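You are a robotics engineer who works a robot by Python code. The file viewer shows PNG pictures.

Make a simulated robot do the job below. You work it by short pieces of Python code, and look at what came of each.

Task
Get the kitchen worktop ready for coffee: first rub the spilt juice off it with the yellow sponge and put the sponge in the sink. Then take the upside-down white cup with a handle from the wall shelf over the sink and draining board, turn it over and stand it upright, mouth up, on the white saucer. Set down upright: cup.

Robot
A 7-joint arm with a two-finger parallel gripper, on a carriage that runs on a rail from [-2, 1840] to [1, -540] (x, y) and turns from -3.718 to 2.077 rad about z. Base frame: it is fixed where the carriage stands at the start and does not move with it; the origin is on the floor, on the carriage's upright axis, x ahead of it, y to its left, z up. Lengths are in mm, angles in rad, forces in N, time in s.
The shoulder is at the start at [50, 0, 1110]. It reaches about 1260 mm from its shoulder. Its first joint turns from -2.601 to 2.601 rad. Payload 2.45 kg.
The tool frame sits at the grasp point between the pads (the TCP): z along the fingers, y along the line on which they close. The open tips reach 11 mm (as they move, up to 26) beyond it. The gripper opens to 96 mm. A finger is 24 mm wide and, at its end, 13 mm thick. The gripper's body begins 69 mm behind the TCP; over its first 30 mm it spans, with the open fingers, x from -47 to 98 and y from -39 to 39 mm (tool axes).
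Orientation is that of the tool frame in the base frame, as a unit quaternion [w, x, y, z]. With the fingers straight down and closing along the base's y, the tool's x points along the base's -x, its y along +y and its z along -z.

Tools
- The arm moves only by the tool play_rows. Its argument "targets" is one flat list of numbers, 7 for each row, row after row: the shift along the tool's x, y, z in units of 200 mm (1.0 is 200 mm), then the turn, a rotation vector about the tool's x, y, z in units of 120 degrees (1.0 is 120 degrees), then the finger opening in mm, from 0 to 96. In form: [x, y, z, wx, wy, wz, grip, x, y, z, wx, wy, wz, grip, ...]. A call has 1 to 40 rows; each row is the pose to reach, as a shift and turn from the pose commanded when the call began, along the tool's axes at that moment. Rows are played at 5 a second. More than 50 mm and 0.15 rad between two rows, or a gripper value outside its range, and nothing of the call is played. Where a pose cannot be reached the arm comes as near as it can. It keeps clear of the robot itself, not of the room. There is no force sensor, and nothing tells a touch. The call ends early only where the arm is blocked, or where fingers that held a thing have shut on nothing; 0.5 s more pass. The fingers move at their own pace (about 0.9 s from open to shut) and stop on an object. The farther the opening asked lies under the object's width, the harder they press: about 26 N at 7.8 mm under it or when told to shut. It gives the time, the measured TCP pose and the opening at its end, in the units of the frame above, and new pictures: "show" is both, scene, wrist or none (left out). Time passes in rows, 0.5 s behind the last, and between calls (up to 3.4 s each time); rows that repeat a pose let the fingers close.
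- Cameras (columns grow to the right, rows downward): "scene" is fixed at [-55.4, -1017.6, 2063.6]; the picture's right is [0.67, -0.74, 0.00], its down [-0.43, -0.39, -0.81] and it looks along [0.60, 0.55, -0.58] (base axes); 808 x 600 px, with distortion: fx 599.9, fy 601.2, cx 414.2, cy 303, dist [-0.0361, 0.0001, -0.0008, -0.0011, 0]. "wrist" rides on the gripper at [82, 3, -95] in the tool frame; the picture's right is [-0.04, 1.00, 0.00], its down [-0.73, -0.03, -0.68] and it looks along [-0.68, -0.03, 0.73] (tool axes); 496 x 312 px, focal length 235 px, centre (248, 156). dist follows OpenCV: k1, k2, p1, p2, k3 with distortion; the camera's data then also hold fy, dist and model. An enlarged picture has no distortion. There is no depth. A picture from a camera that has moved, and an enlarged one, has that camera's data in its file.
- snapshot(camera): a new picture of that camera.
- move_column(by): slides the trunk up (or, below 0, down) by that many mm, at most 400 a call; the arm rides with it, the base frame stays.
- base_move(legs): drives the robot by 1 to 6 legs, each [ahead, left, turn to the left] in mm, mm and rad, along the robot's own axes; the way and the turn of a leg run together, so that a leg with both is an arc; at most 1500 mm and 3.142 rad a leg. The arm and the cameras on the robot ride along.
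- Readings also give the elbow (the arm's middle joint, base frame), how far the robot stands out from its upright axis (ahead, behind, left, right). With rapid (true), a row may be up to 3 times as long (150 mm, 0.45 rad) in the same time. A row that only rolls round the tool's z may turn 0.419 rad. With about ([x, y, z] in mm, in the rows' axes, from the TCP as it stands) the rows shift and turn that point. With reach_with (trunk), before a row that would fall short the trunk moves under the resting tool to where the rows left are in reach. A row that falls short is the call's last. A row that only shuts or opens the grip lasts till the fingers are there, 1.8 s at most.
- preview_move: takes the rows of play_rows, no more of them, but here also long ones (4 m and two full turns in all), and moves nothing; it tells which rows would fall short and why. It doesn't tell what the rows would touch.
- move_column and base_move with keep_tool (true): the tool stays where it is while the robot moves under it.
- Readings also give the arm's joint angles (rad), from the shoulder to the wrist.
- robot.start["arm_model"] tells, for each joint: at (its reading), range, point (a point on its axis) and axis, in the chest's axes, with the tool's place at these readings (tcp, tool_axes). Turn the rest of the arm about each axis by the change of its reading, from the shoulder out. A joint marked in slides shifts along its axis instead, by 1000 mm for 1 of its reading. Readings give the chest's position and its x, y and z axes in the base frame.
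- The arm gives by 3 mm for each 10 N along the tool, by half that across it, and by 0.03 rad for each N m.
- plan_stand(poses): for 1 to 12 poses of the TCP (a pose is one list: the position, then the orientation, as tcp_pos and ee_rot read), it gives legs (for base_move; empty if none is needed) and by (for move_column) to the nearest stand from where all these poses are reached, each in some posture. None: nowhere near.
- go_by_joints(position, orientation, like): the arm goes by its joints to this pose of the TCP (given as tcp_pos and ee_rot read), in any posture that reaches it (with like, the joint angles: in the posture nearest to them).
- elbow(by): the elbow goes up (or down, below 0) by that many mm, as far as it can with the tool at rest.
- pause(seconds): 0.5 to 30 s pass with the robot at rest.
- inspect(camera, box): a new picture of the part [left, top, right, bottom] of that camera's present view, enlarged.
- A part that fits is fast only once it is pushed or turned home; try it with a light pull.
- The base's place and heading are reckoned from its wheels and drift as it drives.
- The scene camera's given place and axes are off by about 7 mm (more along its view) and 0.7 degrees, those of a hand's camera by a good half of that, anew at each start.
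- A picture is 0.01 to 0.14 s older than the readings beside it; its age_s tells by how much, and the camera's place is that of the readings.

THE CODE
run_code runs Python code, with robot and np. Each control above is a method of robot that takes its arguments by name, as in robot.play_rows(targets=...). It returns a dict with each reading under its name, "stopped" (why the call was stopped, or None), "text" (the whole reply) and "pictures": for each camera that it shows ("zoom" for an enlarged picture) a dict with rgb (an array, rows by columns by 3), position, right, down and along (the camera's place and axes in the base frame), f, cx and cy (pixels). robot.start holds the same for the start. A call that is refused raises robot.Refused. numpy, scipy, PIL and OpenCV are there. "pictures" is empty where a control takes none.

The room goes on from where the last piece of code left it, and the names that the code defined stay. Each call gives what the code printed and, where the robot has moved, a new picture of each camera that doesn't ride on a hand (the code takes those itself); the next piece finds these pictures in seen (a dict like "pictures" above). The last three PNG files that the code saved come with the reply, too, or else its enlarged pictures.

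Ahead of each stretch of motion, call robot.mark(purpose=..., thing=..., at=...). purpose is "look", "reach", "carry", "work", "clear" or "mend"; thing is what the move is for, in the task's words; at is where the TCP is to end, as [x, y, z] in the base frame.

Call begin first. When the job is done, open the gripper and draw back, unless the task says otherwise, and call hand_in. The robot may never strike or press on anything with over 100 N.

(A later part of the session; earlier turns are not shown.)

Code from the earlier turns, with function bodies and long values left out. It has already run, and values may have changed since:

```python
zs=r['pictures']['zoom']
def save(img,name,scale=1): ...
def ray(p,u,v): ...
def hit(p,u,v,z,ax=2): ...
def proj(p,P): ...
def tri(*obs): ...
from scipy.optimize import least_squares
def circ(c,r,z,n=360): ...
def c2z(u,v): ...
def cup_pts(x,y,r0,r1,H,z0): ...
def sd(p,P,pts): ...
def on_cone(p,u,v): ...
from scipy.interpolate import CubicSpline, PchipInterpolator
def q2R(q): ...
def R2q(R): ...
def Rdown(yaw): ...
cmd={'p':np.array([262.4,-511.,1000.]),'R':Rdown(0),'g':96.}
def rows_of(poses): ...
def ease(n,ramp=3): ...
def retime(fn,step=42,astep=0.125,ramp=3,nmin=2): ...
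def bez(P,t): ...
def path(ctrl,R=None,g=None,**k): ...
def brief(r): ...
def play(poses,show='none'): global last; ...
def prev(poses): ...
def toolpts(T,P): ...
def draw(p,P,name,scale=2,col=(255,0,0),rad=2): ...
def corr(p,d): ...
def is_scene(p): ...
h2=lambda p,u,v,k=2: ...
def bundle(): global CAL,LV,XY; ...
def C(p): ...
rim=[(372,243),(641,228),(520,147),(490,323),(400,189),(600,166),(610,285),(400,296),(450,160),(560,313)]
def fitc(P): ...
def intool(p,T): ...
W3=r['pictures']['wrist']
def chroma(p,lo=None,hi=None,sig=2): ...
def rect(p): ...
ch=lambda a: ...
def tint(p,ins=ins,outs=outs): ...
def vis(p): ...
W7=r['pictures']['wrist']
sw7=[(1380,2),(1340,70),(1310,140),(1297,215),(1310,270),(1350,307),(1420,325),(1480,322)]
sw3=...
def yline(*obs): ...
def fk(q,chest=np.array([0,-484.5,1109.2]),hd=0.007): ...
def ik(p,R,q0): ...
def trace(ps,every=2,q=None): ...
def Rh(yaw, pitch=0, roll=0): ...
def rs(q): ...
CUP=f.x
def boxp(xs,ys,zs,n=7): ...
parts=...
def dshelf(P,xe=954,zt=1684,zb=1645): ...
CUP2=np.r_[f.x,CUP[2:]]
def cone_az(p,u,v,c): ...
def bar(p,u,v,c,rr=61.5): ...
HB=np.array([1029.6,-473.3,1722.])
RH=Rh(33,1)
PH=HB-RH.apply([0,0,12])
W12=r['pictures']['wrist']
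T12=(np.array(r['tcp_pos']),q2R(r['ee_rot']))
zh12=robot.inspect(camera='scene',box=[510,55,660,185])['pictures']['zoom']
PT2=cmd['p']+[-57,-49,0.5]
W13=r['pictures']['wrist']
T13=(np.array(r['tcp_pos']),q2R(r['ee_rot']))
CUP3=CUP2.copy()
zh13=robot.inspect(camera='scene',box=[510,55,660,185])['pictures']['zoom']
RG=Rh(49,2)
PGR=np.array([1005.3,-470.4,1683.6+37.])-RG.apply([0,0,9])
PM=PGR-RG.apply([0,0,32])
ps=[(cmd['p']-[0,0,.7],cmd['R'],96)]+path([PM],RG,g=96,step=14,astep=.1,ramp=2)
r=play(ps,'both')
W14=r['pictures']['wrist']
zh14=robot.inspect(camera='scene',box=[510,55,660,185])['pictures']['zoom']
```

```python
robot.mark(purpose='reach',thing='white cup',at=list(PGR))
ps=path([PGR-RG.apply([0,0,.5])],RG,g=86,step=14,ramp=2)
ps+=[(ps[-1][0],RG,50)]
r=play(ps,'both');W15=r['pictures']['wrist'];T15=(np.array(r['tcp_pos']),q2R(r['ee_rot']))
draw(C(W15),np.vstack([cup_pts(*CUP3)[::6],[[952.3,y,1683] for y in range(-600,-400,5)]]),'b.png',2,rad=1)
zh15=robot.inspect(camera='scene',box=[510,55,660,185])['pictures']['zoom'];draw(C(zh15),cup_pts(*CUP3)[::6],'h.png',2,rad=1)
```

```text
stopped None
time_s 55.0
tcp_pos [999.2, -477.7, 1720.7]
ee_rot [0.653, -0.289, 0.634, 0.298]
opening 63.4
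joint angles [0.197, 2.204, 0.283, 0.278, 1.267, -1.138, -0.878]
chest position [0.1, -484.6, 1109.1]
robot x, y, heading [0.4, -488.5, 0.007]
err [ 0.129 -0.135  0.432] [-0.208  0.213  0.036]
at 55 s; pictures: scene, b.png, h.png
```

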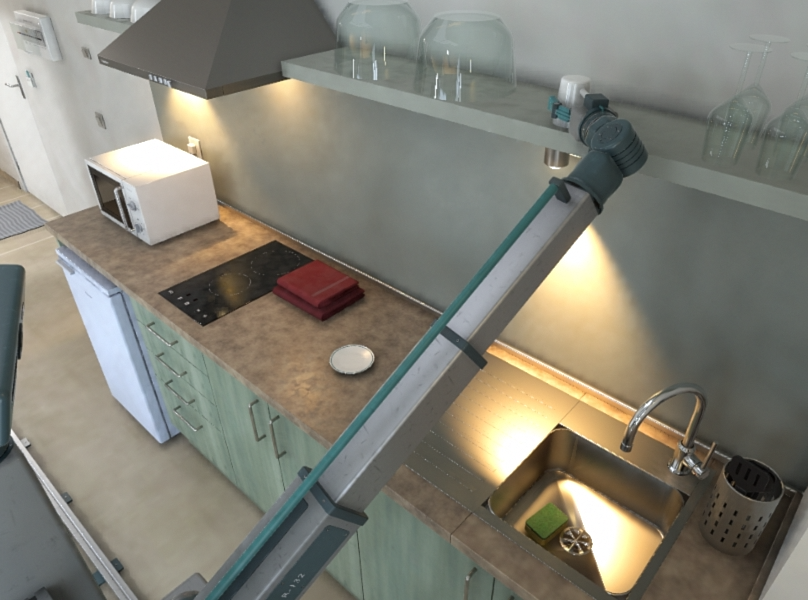

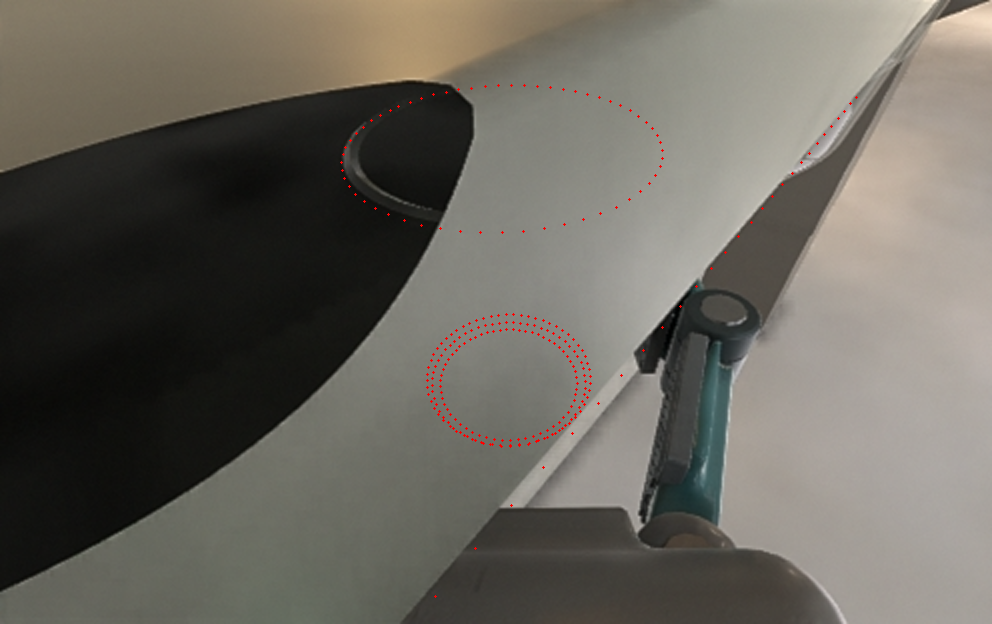

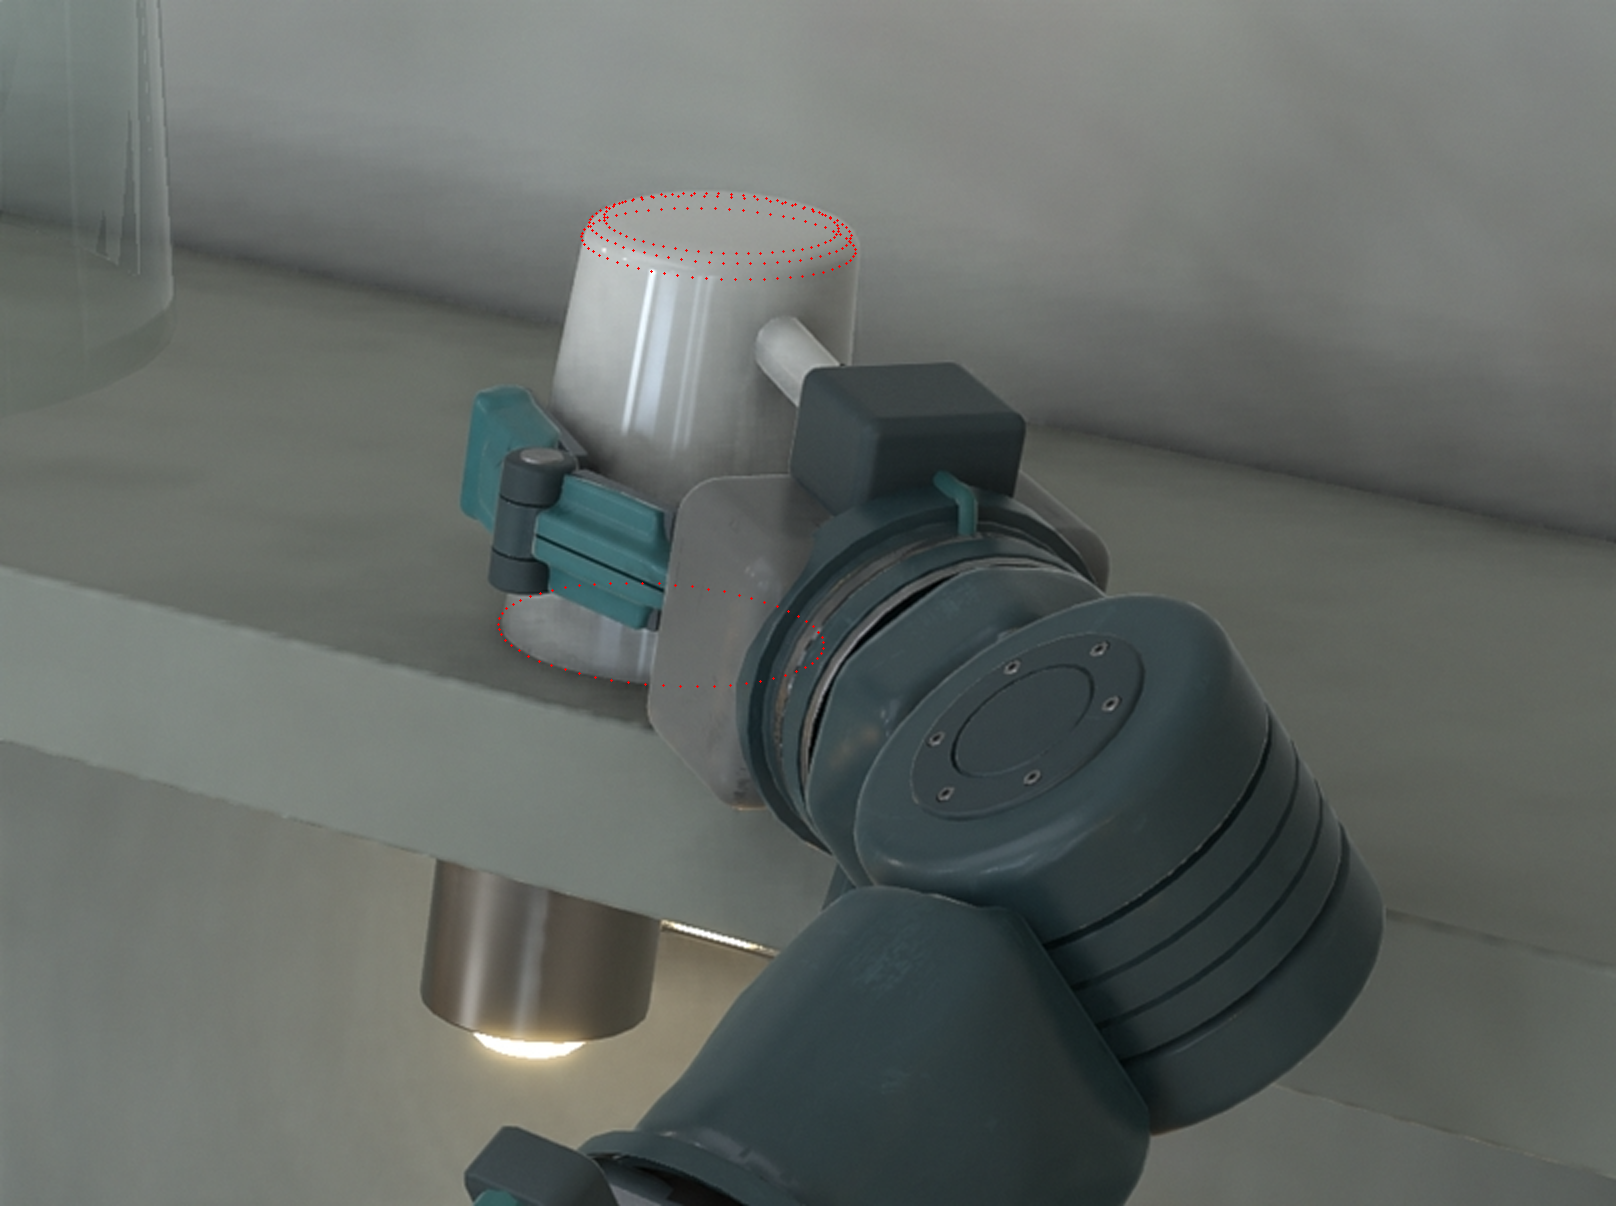

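```python
cup_t=T15[1].inv().apply(cup_pts(1005.4,-470.9,*CUP[2:])[::8]-T15[0])
bot_t=T15[1].inv().apply(np.array([1005.4,-470.9,CUP[5]+CUP[4]])-T15[0]);mouth_t=T15[1].inv().apply(np.array([1005.4,-470.9,CUP[5]])-T15[0]);print(bot_t,mouth_t)
def rs(q):
    P=np.array([hit(C(zs),u,v,q[2]) for u,v in rim]+[hit(C(W7),u/3,v/3,q[2]) for u,v in sw7]+[hit(C(W3),u/3,v/3,q[2]) for u,v in sw3]);return np.hypot(P[:,0]-q[0],P[:,1]-q[1])-q[3]
SAU=least_squares(rs,[834,32,915,66]).x;print(SAU)
WP=np.array([[*cmd['p'],49,2,0],[990,-482,1731,48,2,0],[930,-497,1738,42,2,0],[860,-492,1722,33,2,-7],[818,-440,1625,20,1,-34],[800,-230,1355,3,-1,-104],[818,-10,1105,0,-2.5,-171],[827,36,1000,0,-3,-180]],float)
d=np.r_[0,np.cumsum(np.linalg.norm(np.diff(WP[:,:3],axis=0),axis=1))];sp=PchipInterpolator(d/d[-1],WP)
ps=retime(lambda t:(sp(t)[:3],Rh(*sp(t)[3:]),50),step=40,astep=.125,ramp=4)
trace(ps);prev(ps)
fing=boxp((-13,13),(-55,55),(-30,26),3)
print([round(float(min(dshelf(toolpts((p,R),v),952,1683.5,1590) for v in [*parts.values(),fing])),0) for p,R,g in ps[:16]])
print([round(float(dshelf(toolpts((p,R),cup_t),952,1683.5,1590)),0) for p,R,g in ps[:16]])
```

```text
[-47.112  -0.203  10.604] [37.101 -0.24   8.101]
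[835.387  33.818 911.826  66.444]
0 [ 996. -480. 1726.] q [ 0.2   2.21  0.28  0.28  1.26 -1.13 -0.87] wrist [ 852. -642. 1718.]
2 [ 957. -493. 1737.] q [ 0.22  2.25  0.26  0.26  1.21 -1.11 -0.82] wrist [ 804. -645. 1729.]
4 [ 883. -495. 1731.] q [ 0.22  2.31  0.23  0.23  1.06 -1.03 -0.76] wrist [ 709. -624. 1723.]
6 [ 841. -481. 1699.] q [ 0.17  2.33  0.19  0.19  0.86 -0.94 -0.83] wrist [ 650. -584. 1692.]
8 [ 823. -456. 1652.] q [ 0.1   2.32  0.16  0.16  0.68 -0.85 -0.94] wrist [ 623. -539. 1647.]
10 [ 815. -426. 1602.] q [ 0.02  2.29  0.14  0.14  0.48 -0.77 -1.06] wrist [ 609. -492. 1599.]
12 [ 810. -390. 1552.] q [-0.07  2.25  0.12  0.12  0.26 -0.68 -1.13] wrist [ 599. -441. 1550.]
14 [ 805. -350. 1499.] q [-0.17  2.19  0.11  0.11 -0.01 -0.62 -1.16] wrist [ 592. -386. 1499.]
16 [ 802. -306. 1446.] q [-0.27  2.12  0.1   0.1  -0.31 -0.57 -1.14] wrist [ 587. -330. 1447.]
18 [ 800. -261. 1392.] q [-0.36  2.03  0.09  0.09 -0.6  -0.56 -1.12] wrist [ 584. -276. 1395.]
20 [ 800. -216. 1339.] q [-0.44  1.95  0.09  0.09 -0.83 -0.56 -1.13] wrist [ 584. -227. 1343.]
22 [ 802. -173. 1293.] q [-0.51  1.87  0.09  0.09 -1.02 -0.58 -1.18] wrist [ 585. -180. 1298.]
24 [ 805. -130. 1249.] q [-0.57  1.79  0.1   0.1  -1.18 -0.61 -1.26] wrist [ 588. -134. 1256.]
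26 [ 809.  -85. 1203.] q [-0.62  1.72  0.11  0.11 -1.31 -0.65 -1.35] wrist [ 593.  -87. 1210.]
28 [ 814.  -37. 1146.] q [-0.68  1.64  0.12  0.12 -1.43 -0.69 -1.45] wrist [ 598.  -38. 1155.]
30 [ 820.    3. 1080.] q [-0.71  1.54  0.14  0.14 -1.53 -0.72 -1.48] wrist [ 604.    3. 1089.]
32 [ 825.   28. 1022.] q [-0.73  1.47  0.15  0.15 -1.61 -0.74 -1.46] wrist [ 609.   28. 1033.]
34 [ 827.   36. 1000.] q [-0.74  1.44  0.16  0.16 -1.63 -0.75 -1.44] wrist [ 611.   36. 1011.]
35 every row is in reach
[9.0, 21.0, 32.0, 41.0, 41.0, 54.0, 64.0, 74.0, 84.0, 91.0, 97.0, 102.0, 107.0, 114.0, 124.0, 136.0]
[5.0, 13.0, 16.0, 17.0, 29.0, 52.0, 65.0, 74.0, 81.0, 85.0, 89.0, 96.0, 107.0, 121.0, 134.0, 151.0]
at 55 s; pictures: scene
```

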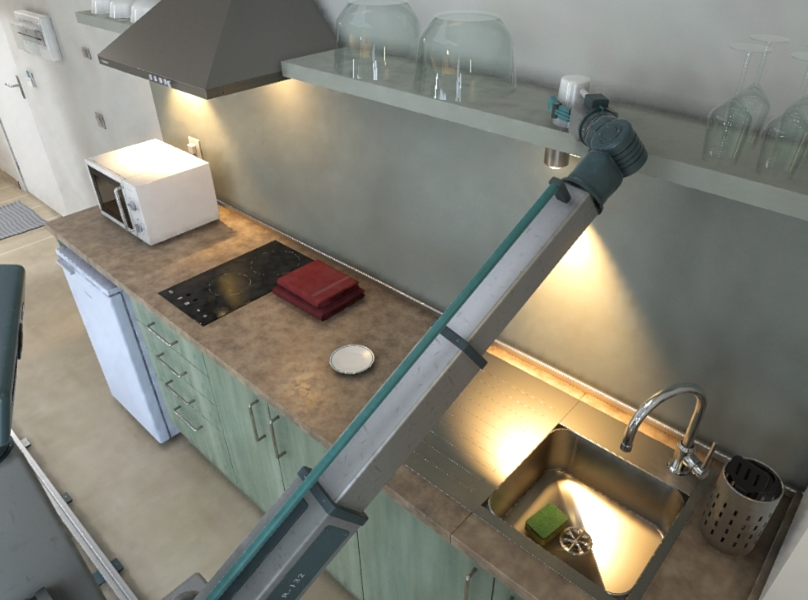

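```python
robot.mark(purpose='carry',thing='white cup',at=[827,35,948])
r=play(ps,'both');W16=r['pictures']['wrist'];T16=(np.array(r['tcp_pos']),q2R(r['ee_rot']))
ov=np.vstack([toolpts(T16,cup_t),circ(SAU[:2],SAU[3],SAU[2],60)])
draw(C(W16),ov,'b.png',3,rad=1)
zh16=robot.inspect(camera='scene',box=[255,285,405,425])['pictures']['zoom'];draw(C(zh16),ov,'h.png',2,rad=1)
```

```text
stopped None
time_s 62.5
tcp_pos [828.1, 35.0, 998.6]
ee_rot [-0.002, 0.727, -0.001, 0.686]
opening 63.4
joint angles [-0.742, 1.442, 0.157, 0.154, -1.627, -0.749, -1.44]
chest position [0.3, -484.5, 1109.1]
robot x, y, heading [0.4, -488.5, 0.007]
err [ 1.1 -1.  -1.4] [0.245 0.324 0.075]
at 62 s; pictures: scene, b.png, h.png
```

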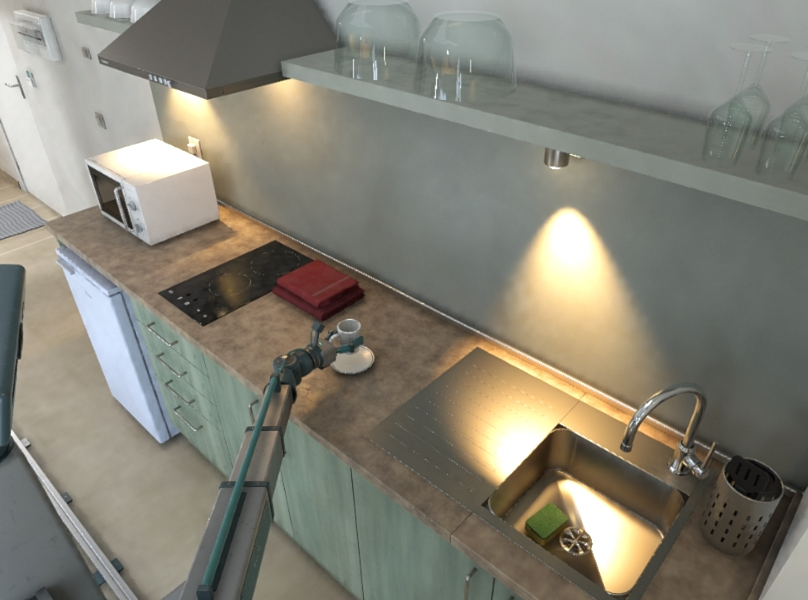

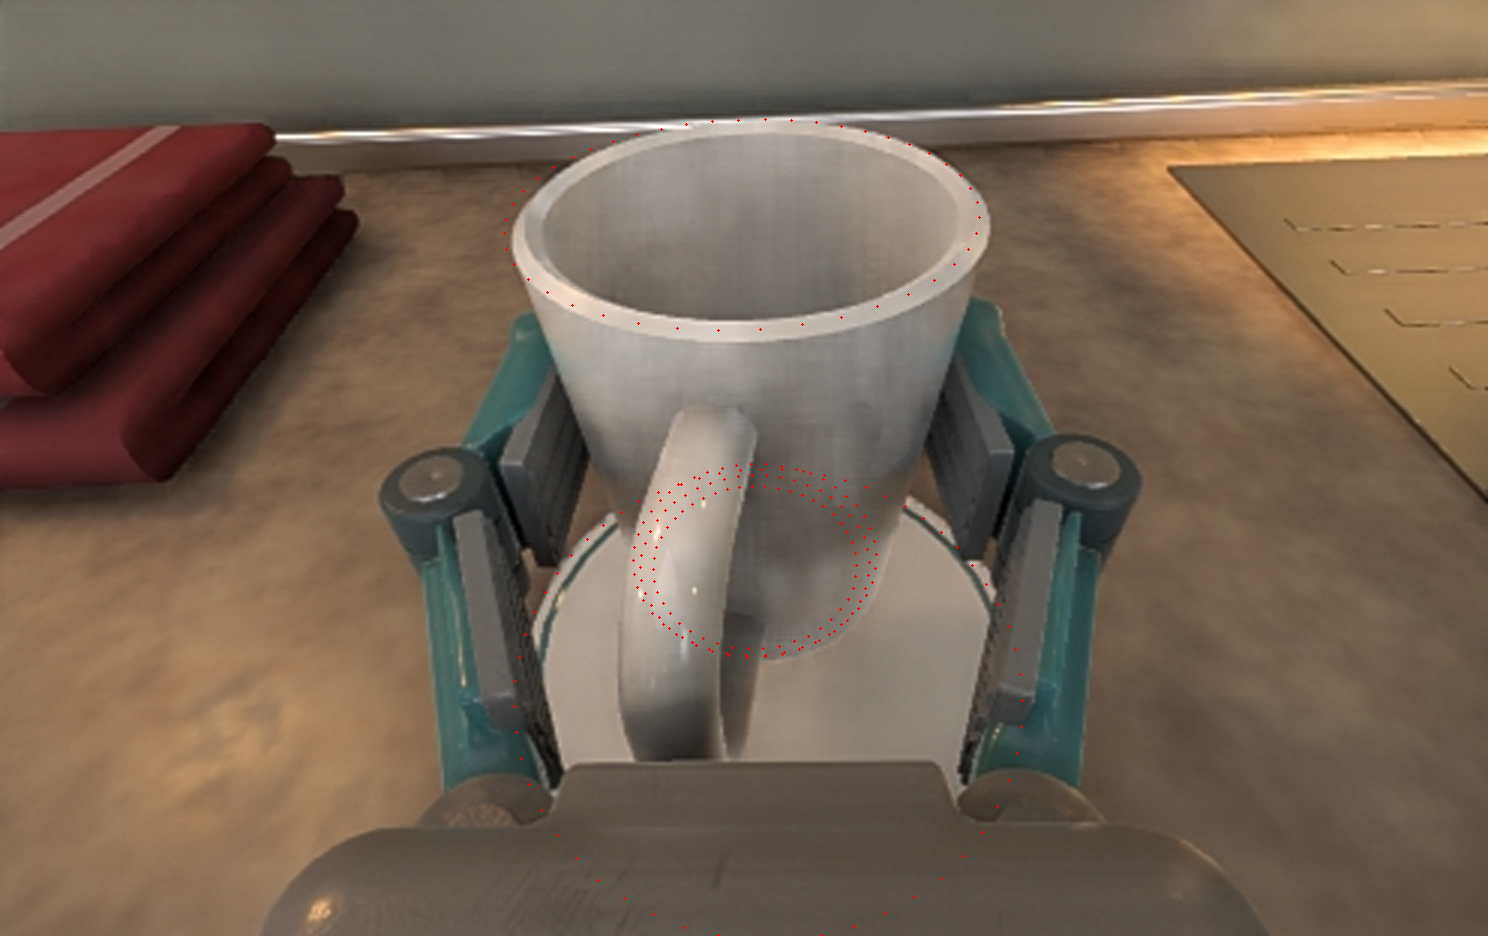

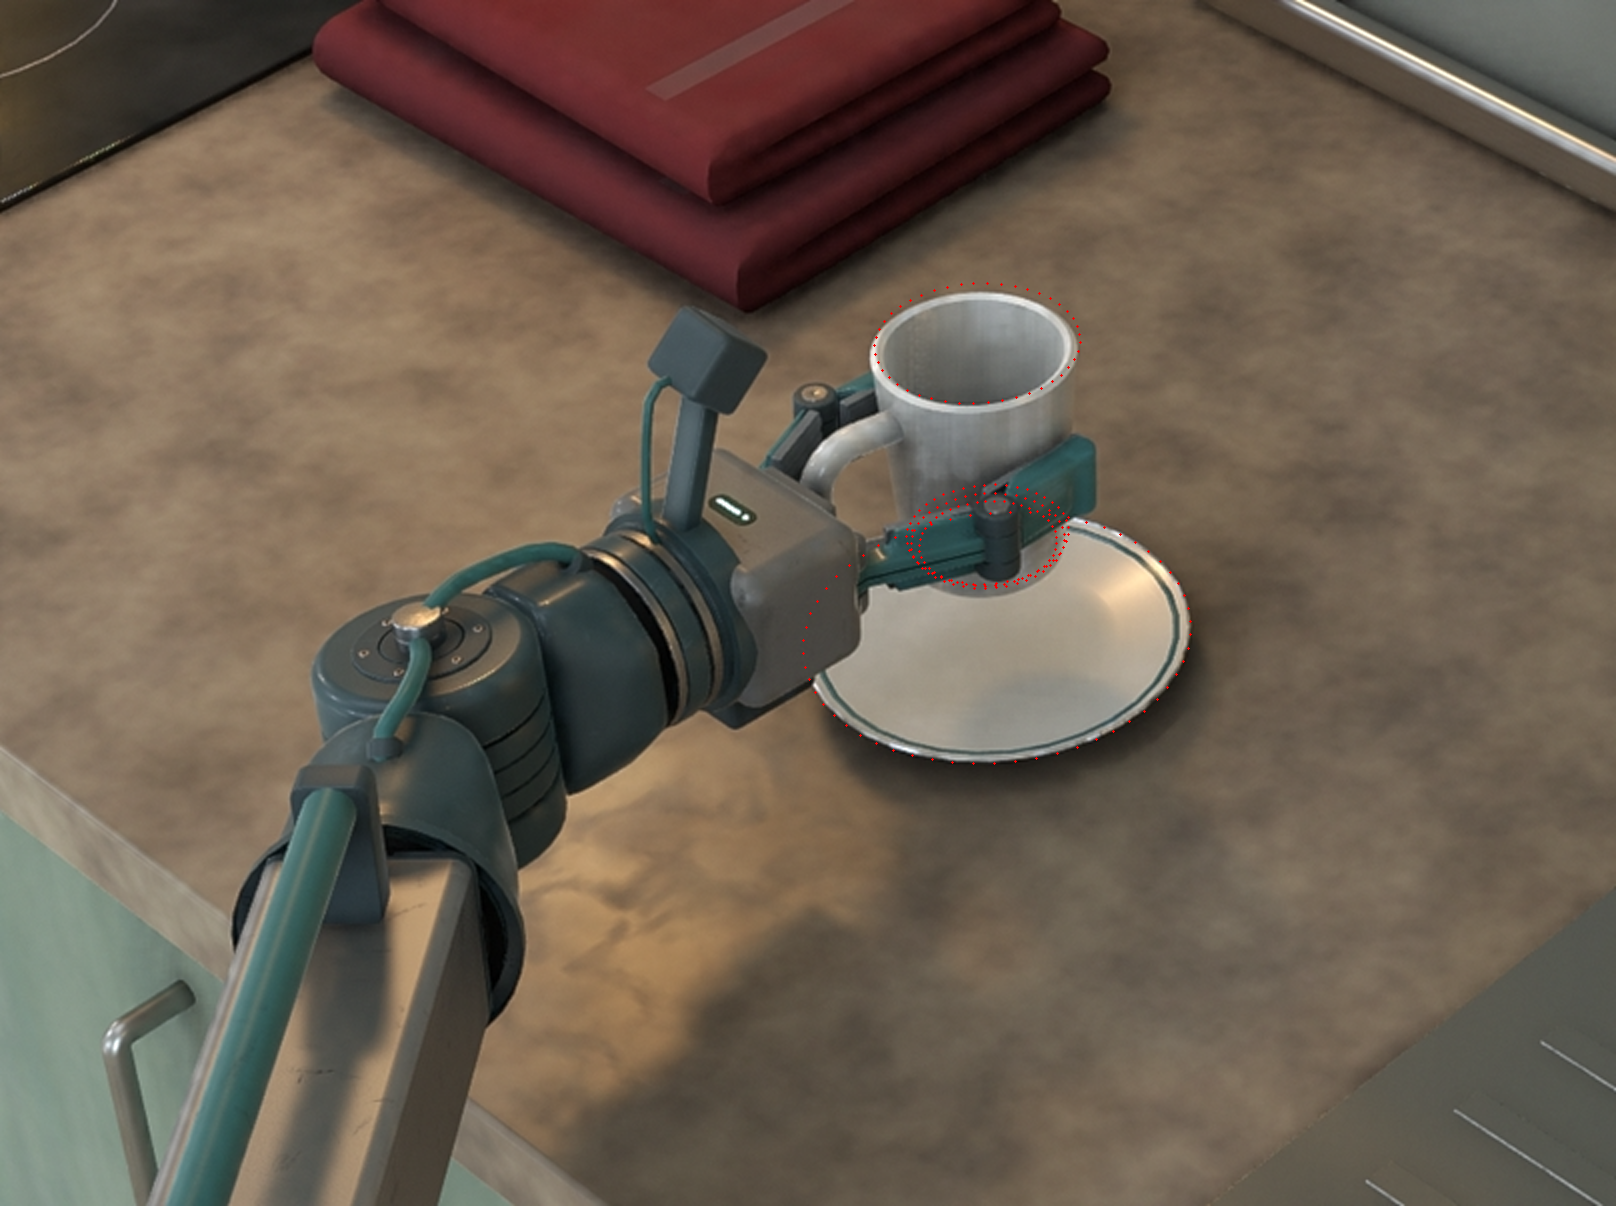

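```python
wt=intool(C(W16),T16);k1,k2=hit(wt,431/3,478/3,13.5,0),hit(wt,1086/3,463/3,13.5,0);print(k1,k2)
zt=intool(C(zh16),T16);print(hit(zt,815/2,394/2,13.5,0),hit(zt,997/2,506/2,13.5,0))
w16=robot.inspect(camera='wrist',box=[160,145,350,265])['pictures']['zoom'];draw(C(w16),circ(SAU[:2],SAU[3],SAU[2],120),'a.png',3,rad=1)
for (u,v),k in zip([(1297,231),(1347,272),(1403,325),(1473,388)],['R1p','R2p','R3p',None]): print(hit(C(W16),u/3,v/3,LV['rib']),XY.get(k))
print('bottom',toolpts(T16,bot_t),'mouth',toolpts(T16,mouth_t))
P,ax,_=fk(last['joint angles']);print(ax[5],P[5])
print({k:round(float(toolpts(T16,v)[:,2].min()-toolpts(T16,bot_t)[2]),1) for k,v in parts.items()})
```

```text
[ 13.5   -42.993 -24.629] [ 13.5    45.319 -24.436]
[ 13.5   -41.479 -27.628] [ 13.5    46.892 -28.249]
[1070.75  -236.965  898.984] [1062.143 -229.974  899.018]
[1031.696 -239.036  898.984] [1022.521 -229.624  899.012]
[ 989.464 -237.856  898.984] [ 982.552 -229.563  899.041]
[ 948.1   -237.934  898.984] None
bottom [835.954  35.418 950.954] mouth [ 838.338   35.096 1035.17 ]
[0.056 0.128 0.99 ] [ 609.859   36.494 1010.082]
{'body': 25.9, 'palm': 29.6, 'box': 5.1, 'cam': 129.7, 'stalk': 87.6, 'ring': 20.6}
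at 62 s; pictures: a.png
```

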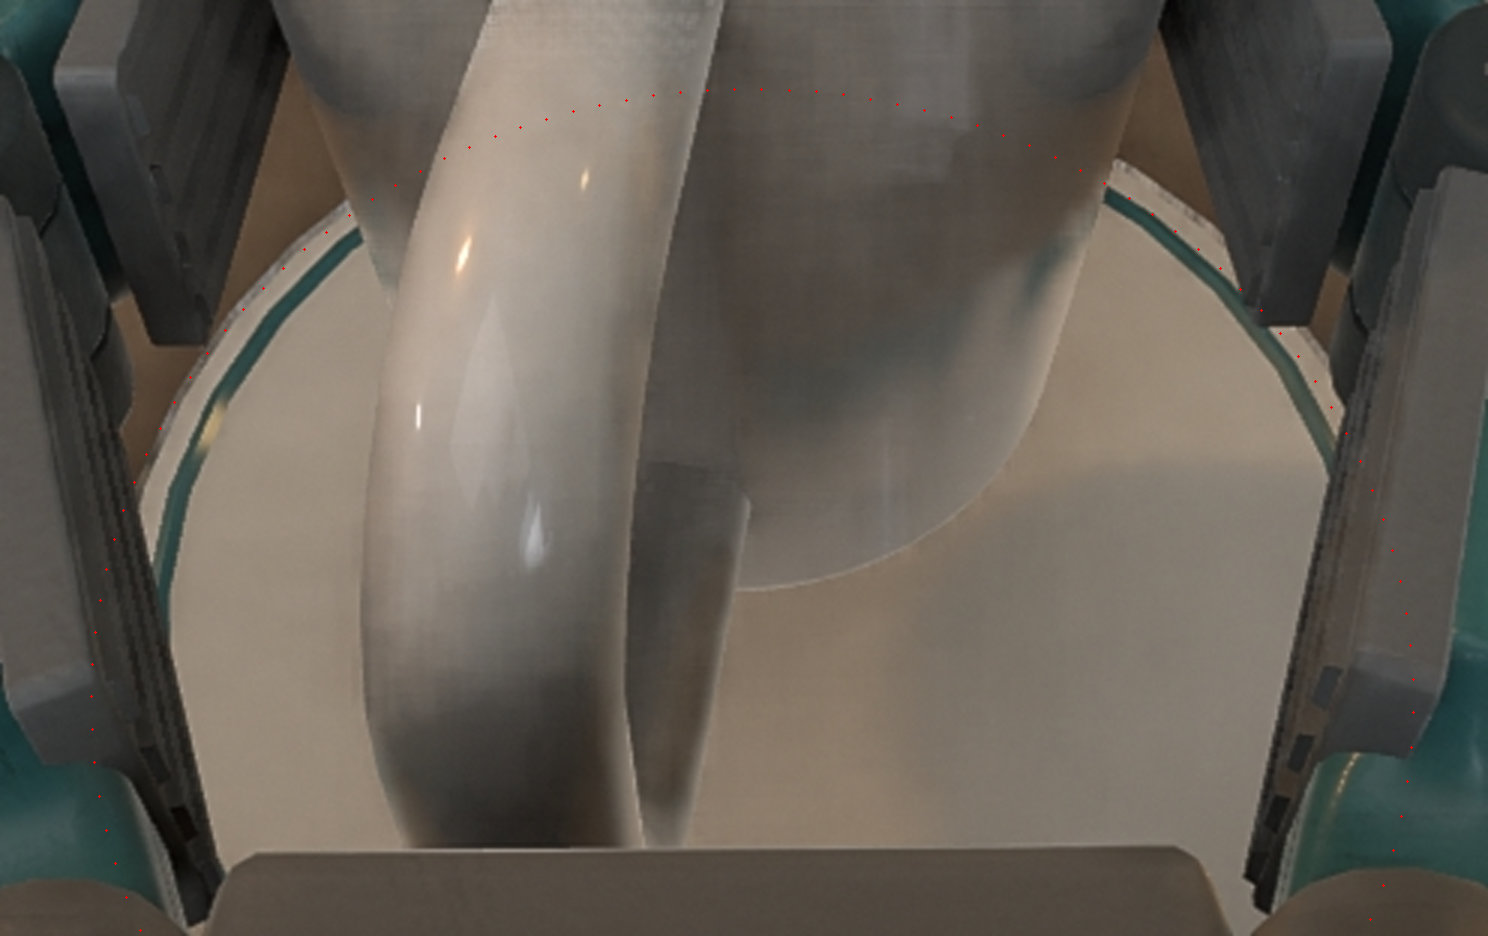

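```python
RP=Rh(0,-2.5,-180)
robot.mark(purpose='carry',thing='white cup',at=[827,35,950])
ps=path([[826.6,35,955]],RP,step=16,ramp=2)+[(np.array([826.6,35,953]),RP,50),(np.array([826.6,35,951]),RP,50)]
r=play(ps,'both');W17=r['pictures']['wrist'];T17=(np.array(r['tcp_pos']),q2R(r['ee_rot']))
ov=np.vstack([toolpts(T17,cup_t),circ(SAU[:2],SAU[3],SAU[2],60)])
draw(C(W17),ov,'b.png',3,rad=1)
zh17=robot.inspect(camera='scene',box=[255,300,395,425])['pictures']['zoom'];save(zh17['rgb'],'h.png',2)
```

```text
stopped None
time_s 63.9
tcp_pos [827.2, 34.3, 957.6]
ee_rot [0.003, 0.722, -0.001, 0.692]
opening 62.7
joint angles [-0.742, 1.382, 0.161, 0.157, -1.709, -0.761, -1.346]
chest position [0.2, -485.5, 1108.9]
robot x, y, heading [0.4, -488.5, 0.007]
err [ 0.6 -0.7  6.6] [-0.169 -0.069 -0.32 ]
at 64 s; pictures: scene, b.png, h.png
```

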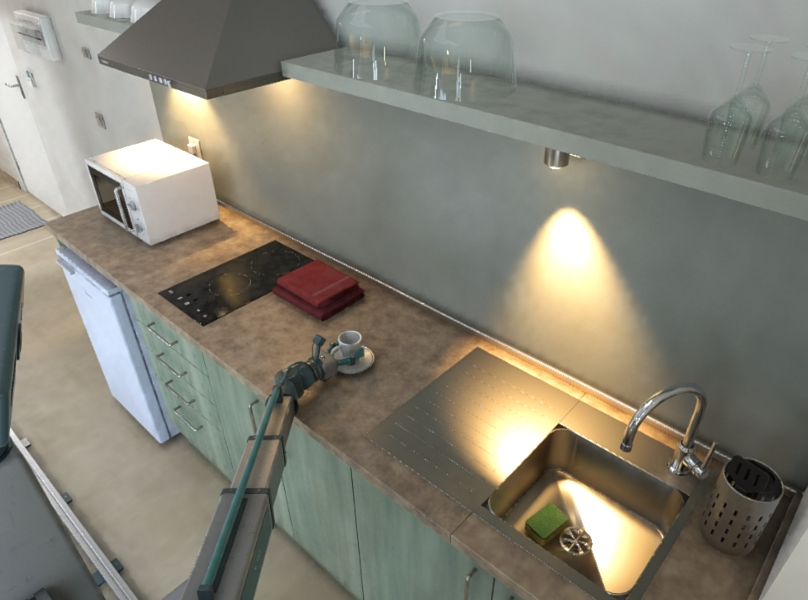

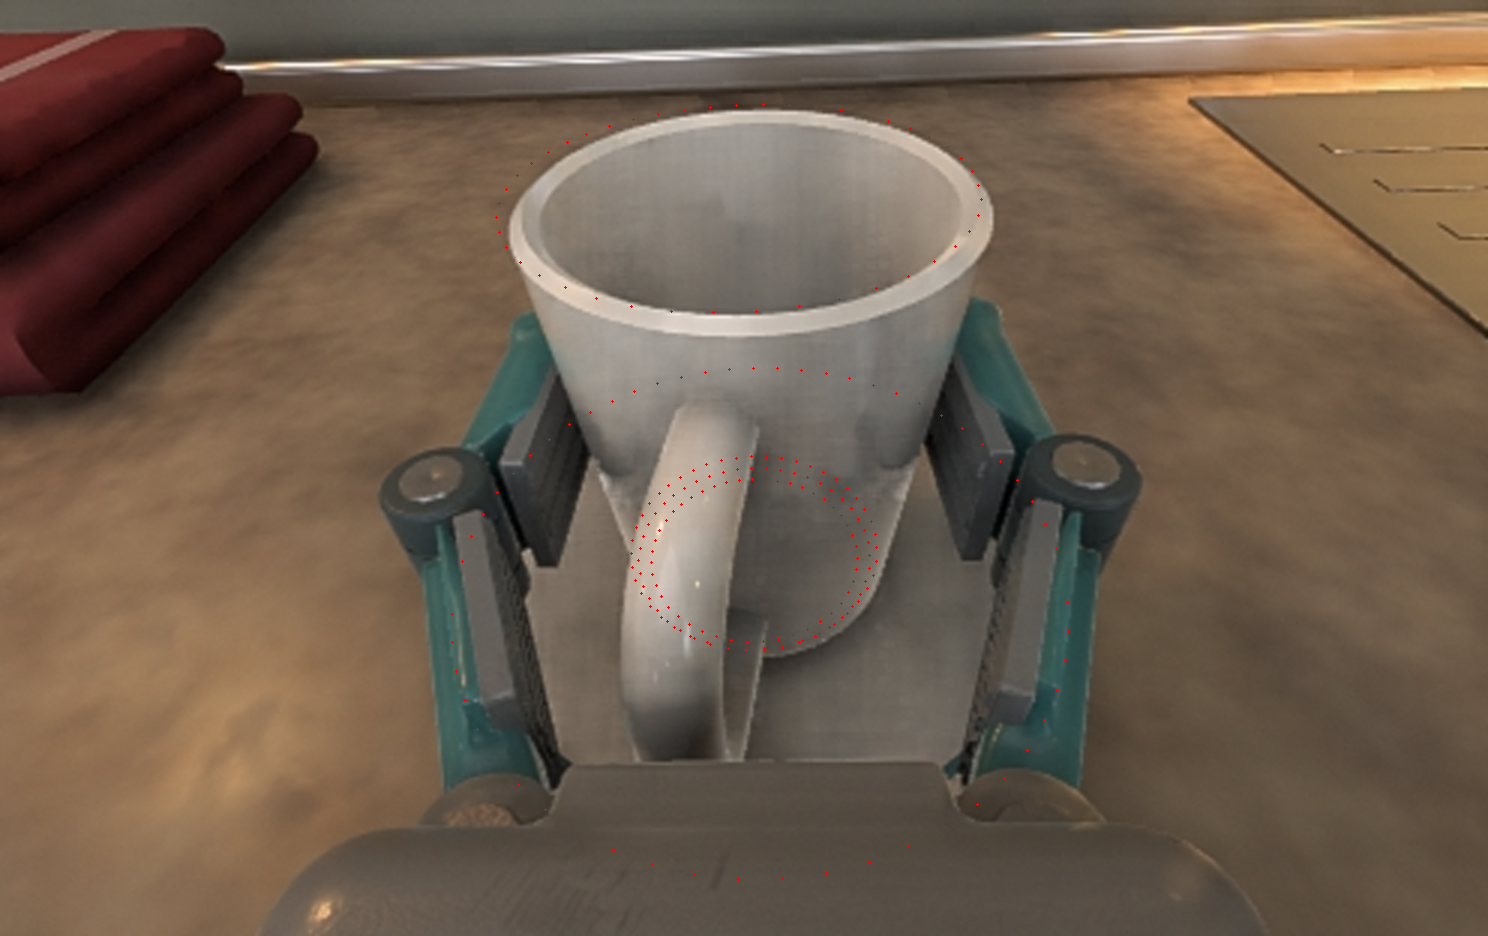

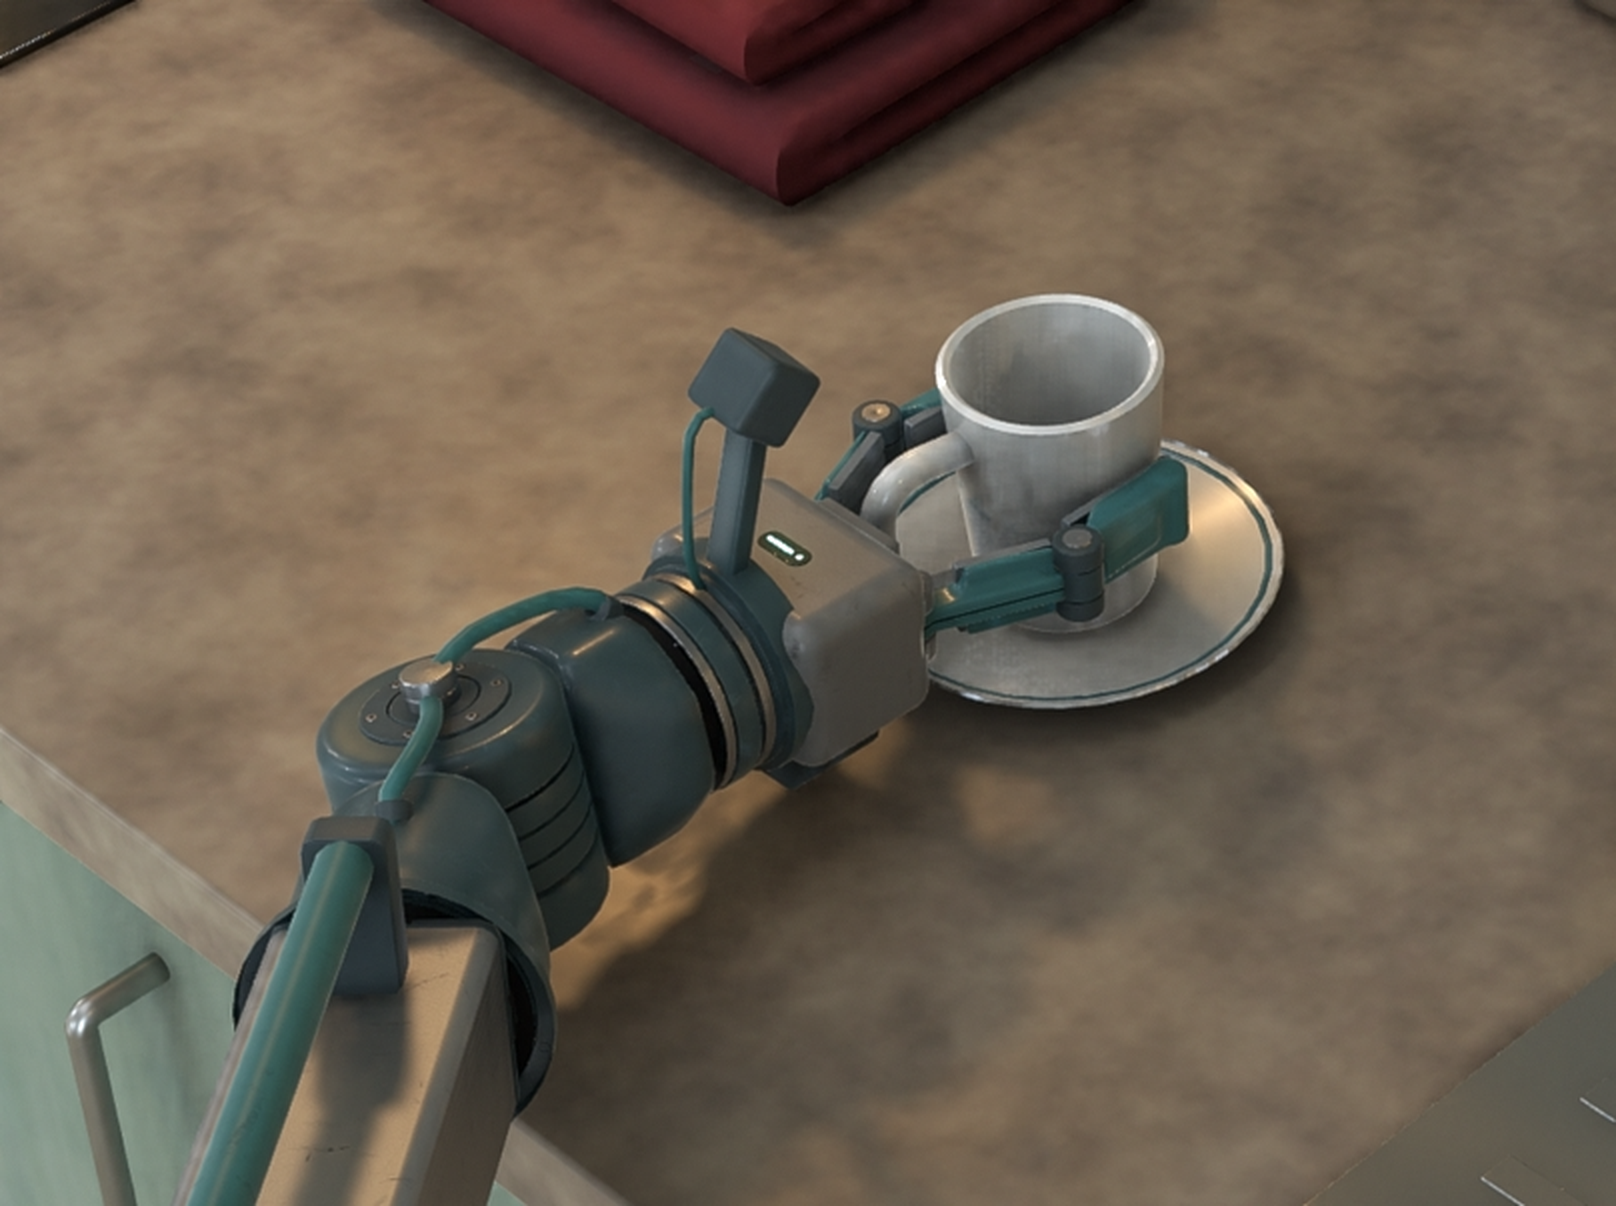

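```python
robot.mark(purpose='clear',thing='white cup',at=[670,20,1060])
p0=np.array([826.8,34.7,957.5])
pre=[(p0,RP,50),(p0,RP,96)]
ps=pre+retime(lambda t:(bez([p0,[760,34.7,972],[700,32,1005],[670,20,1060]],t),RP,96),step=36,ramp=3)
r=play(ps,'both');W18=r['pictures']['wrist'];save(W18['rgb'],'b.png',3)
zh18=robot.inspect(camera='scene',box=[270,310,400,410])['pictures']['zoom'];save(zh18['rgb'],'h.png',1.5)
z=robot.inspect(camera='scene',box=[470,400,700,600])['pictures']['zoom'];save(z['rgb'],'a.png')
```

```text
stopped None
time_s 66.7
tcp_pos [672.2, 20.4, 1060.1]
ee_rot [0.002, 0.723, 0.0, 0.691]
opening 96.0
joint angles [-0.89, 1.506, 0.096, 0.093, -1.566, -0.899, -1.525]
chest position [0.3, -484.6, 1110.2]
robot x, y, heading [0.4, -488.5, 0.007]
err [2.2 0.4 0.1] [-0.166  0.093 -0.158]
at 67 s; pictures: scene, b.png, h.png, a.png
```

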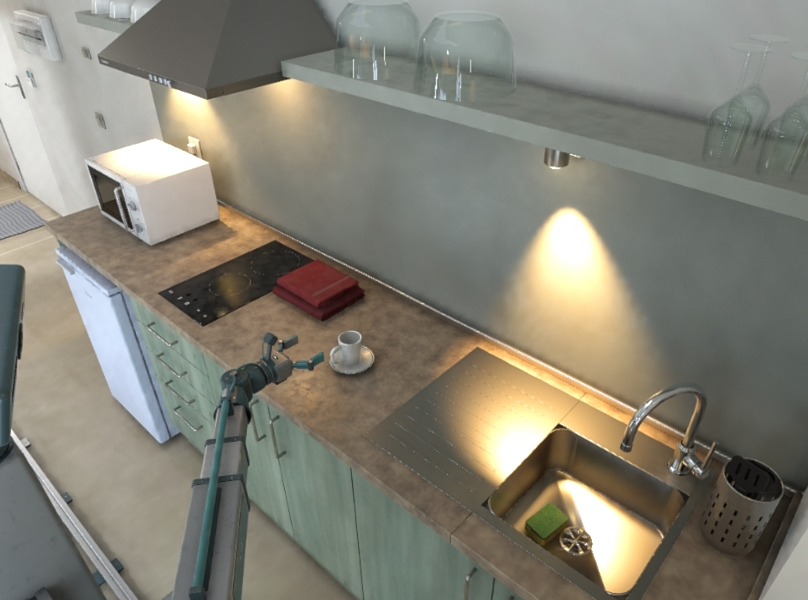

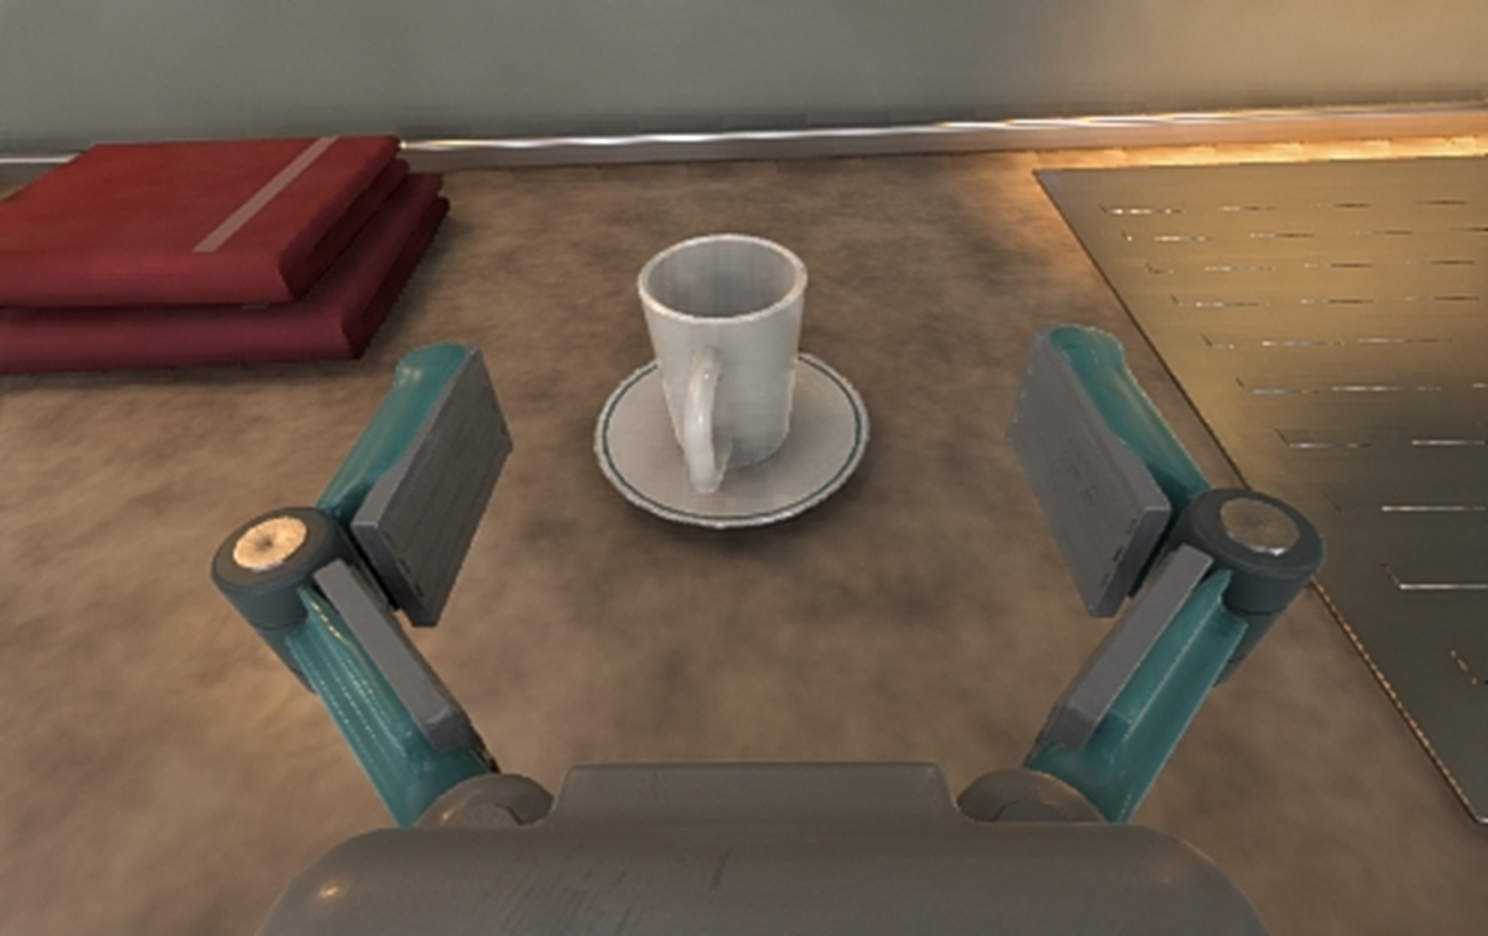

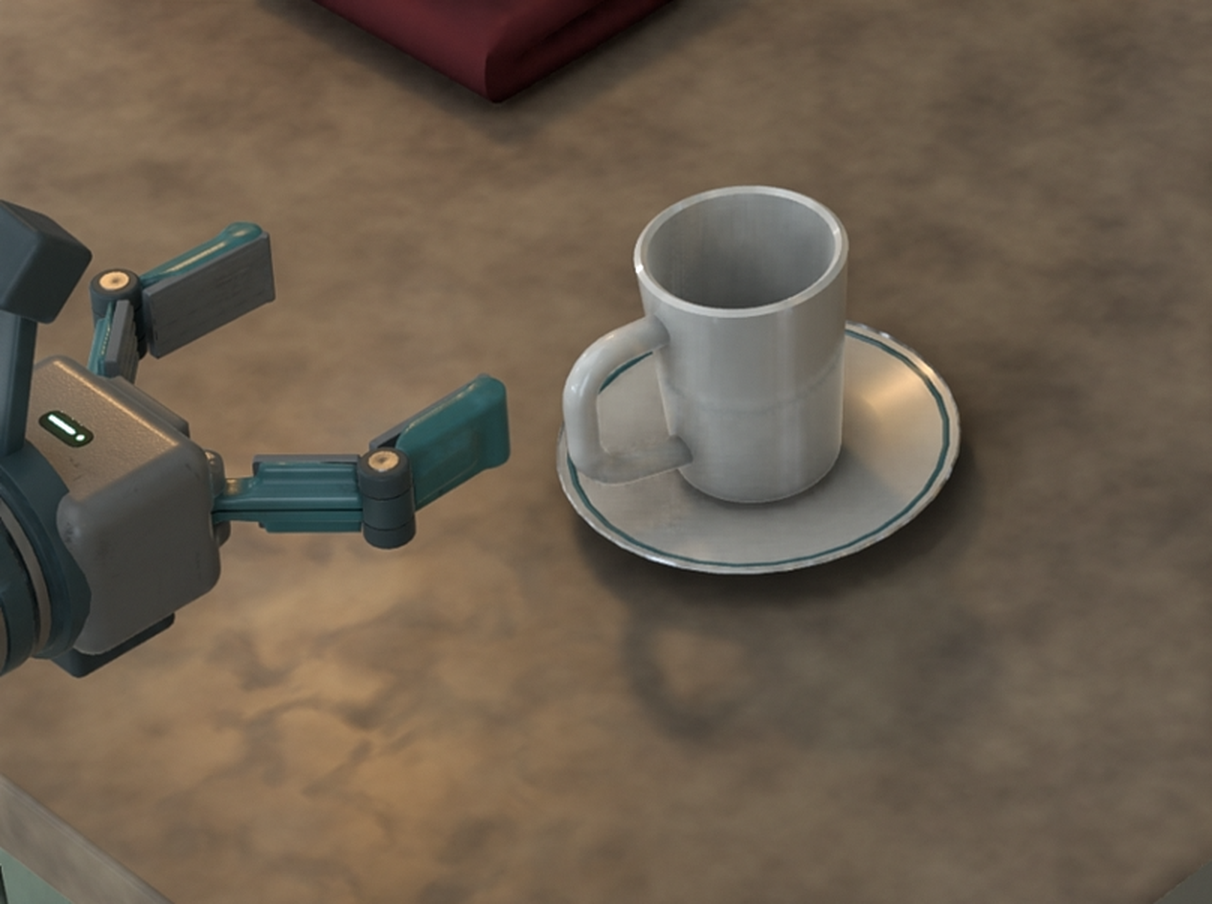

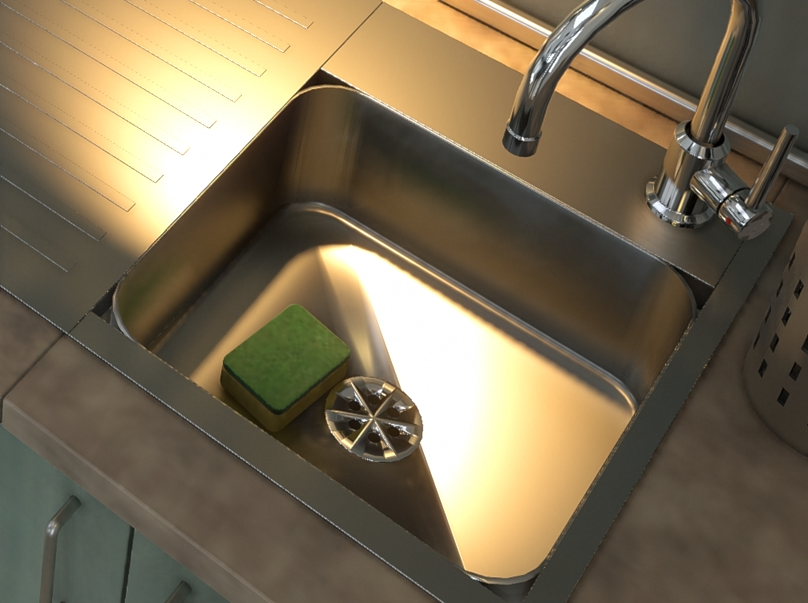

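Request:
hand_in()

```text
Handed in.
```

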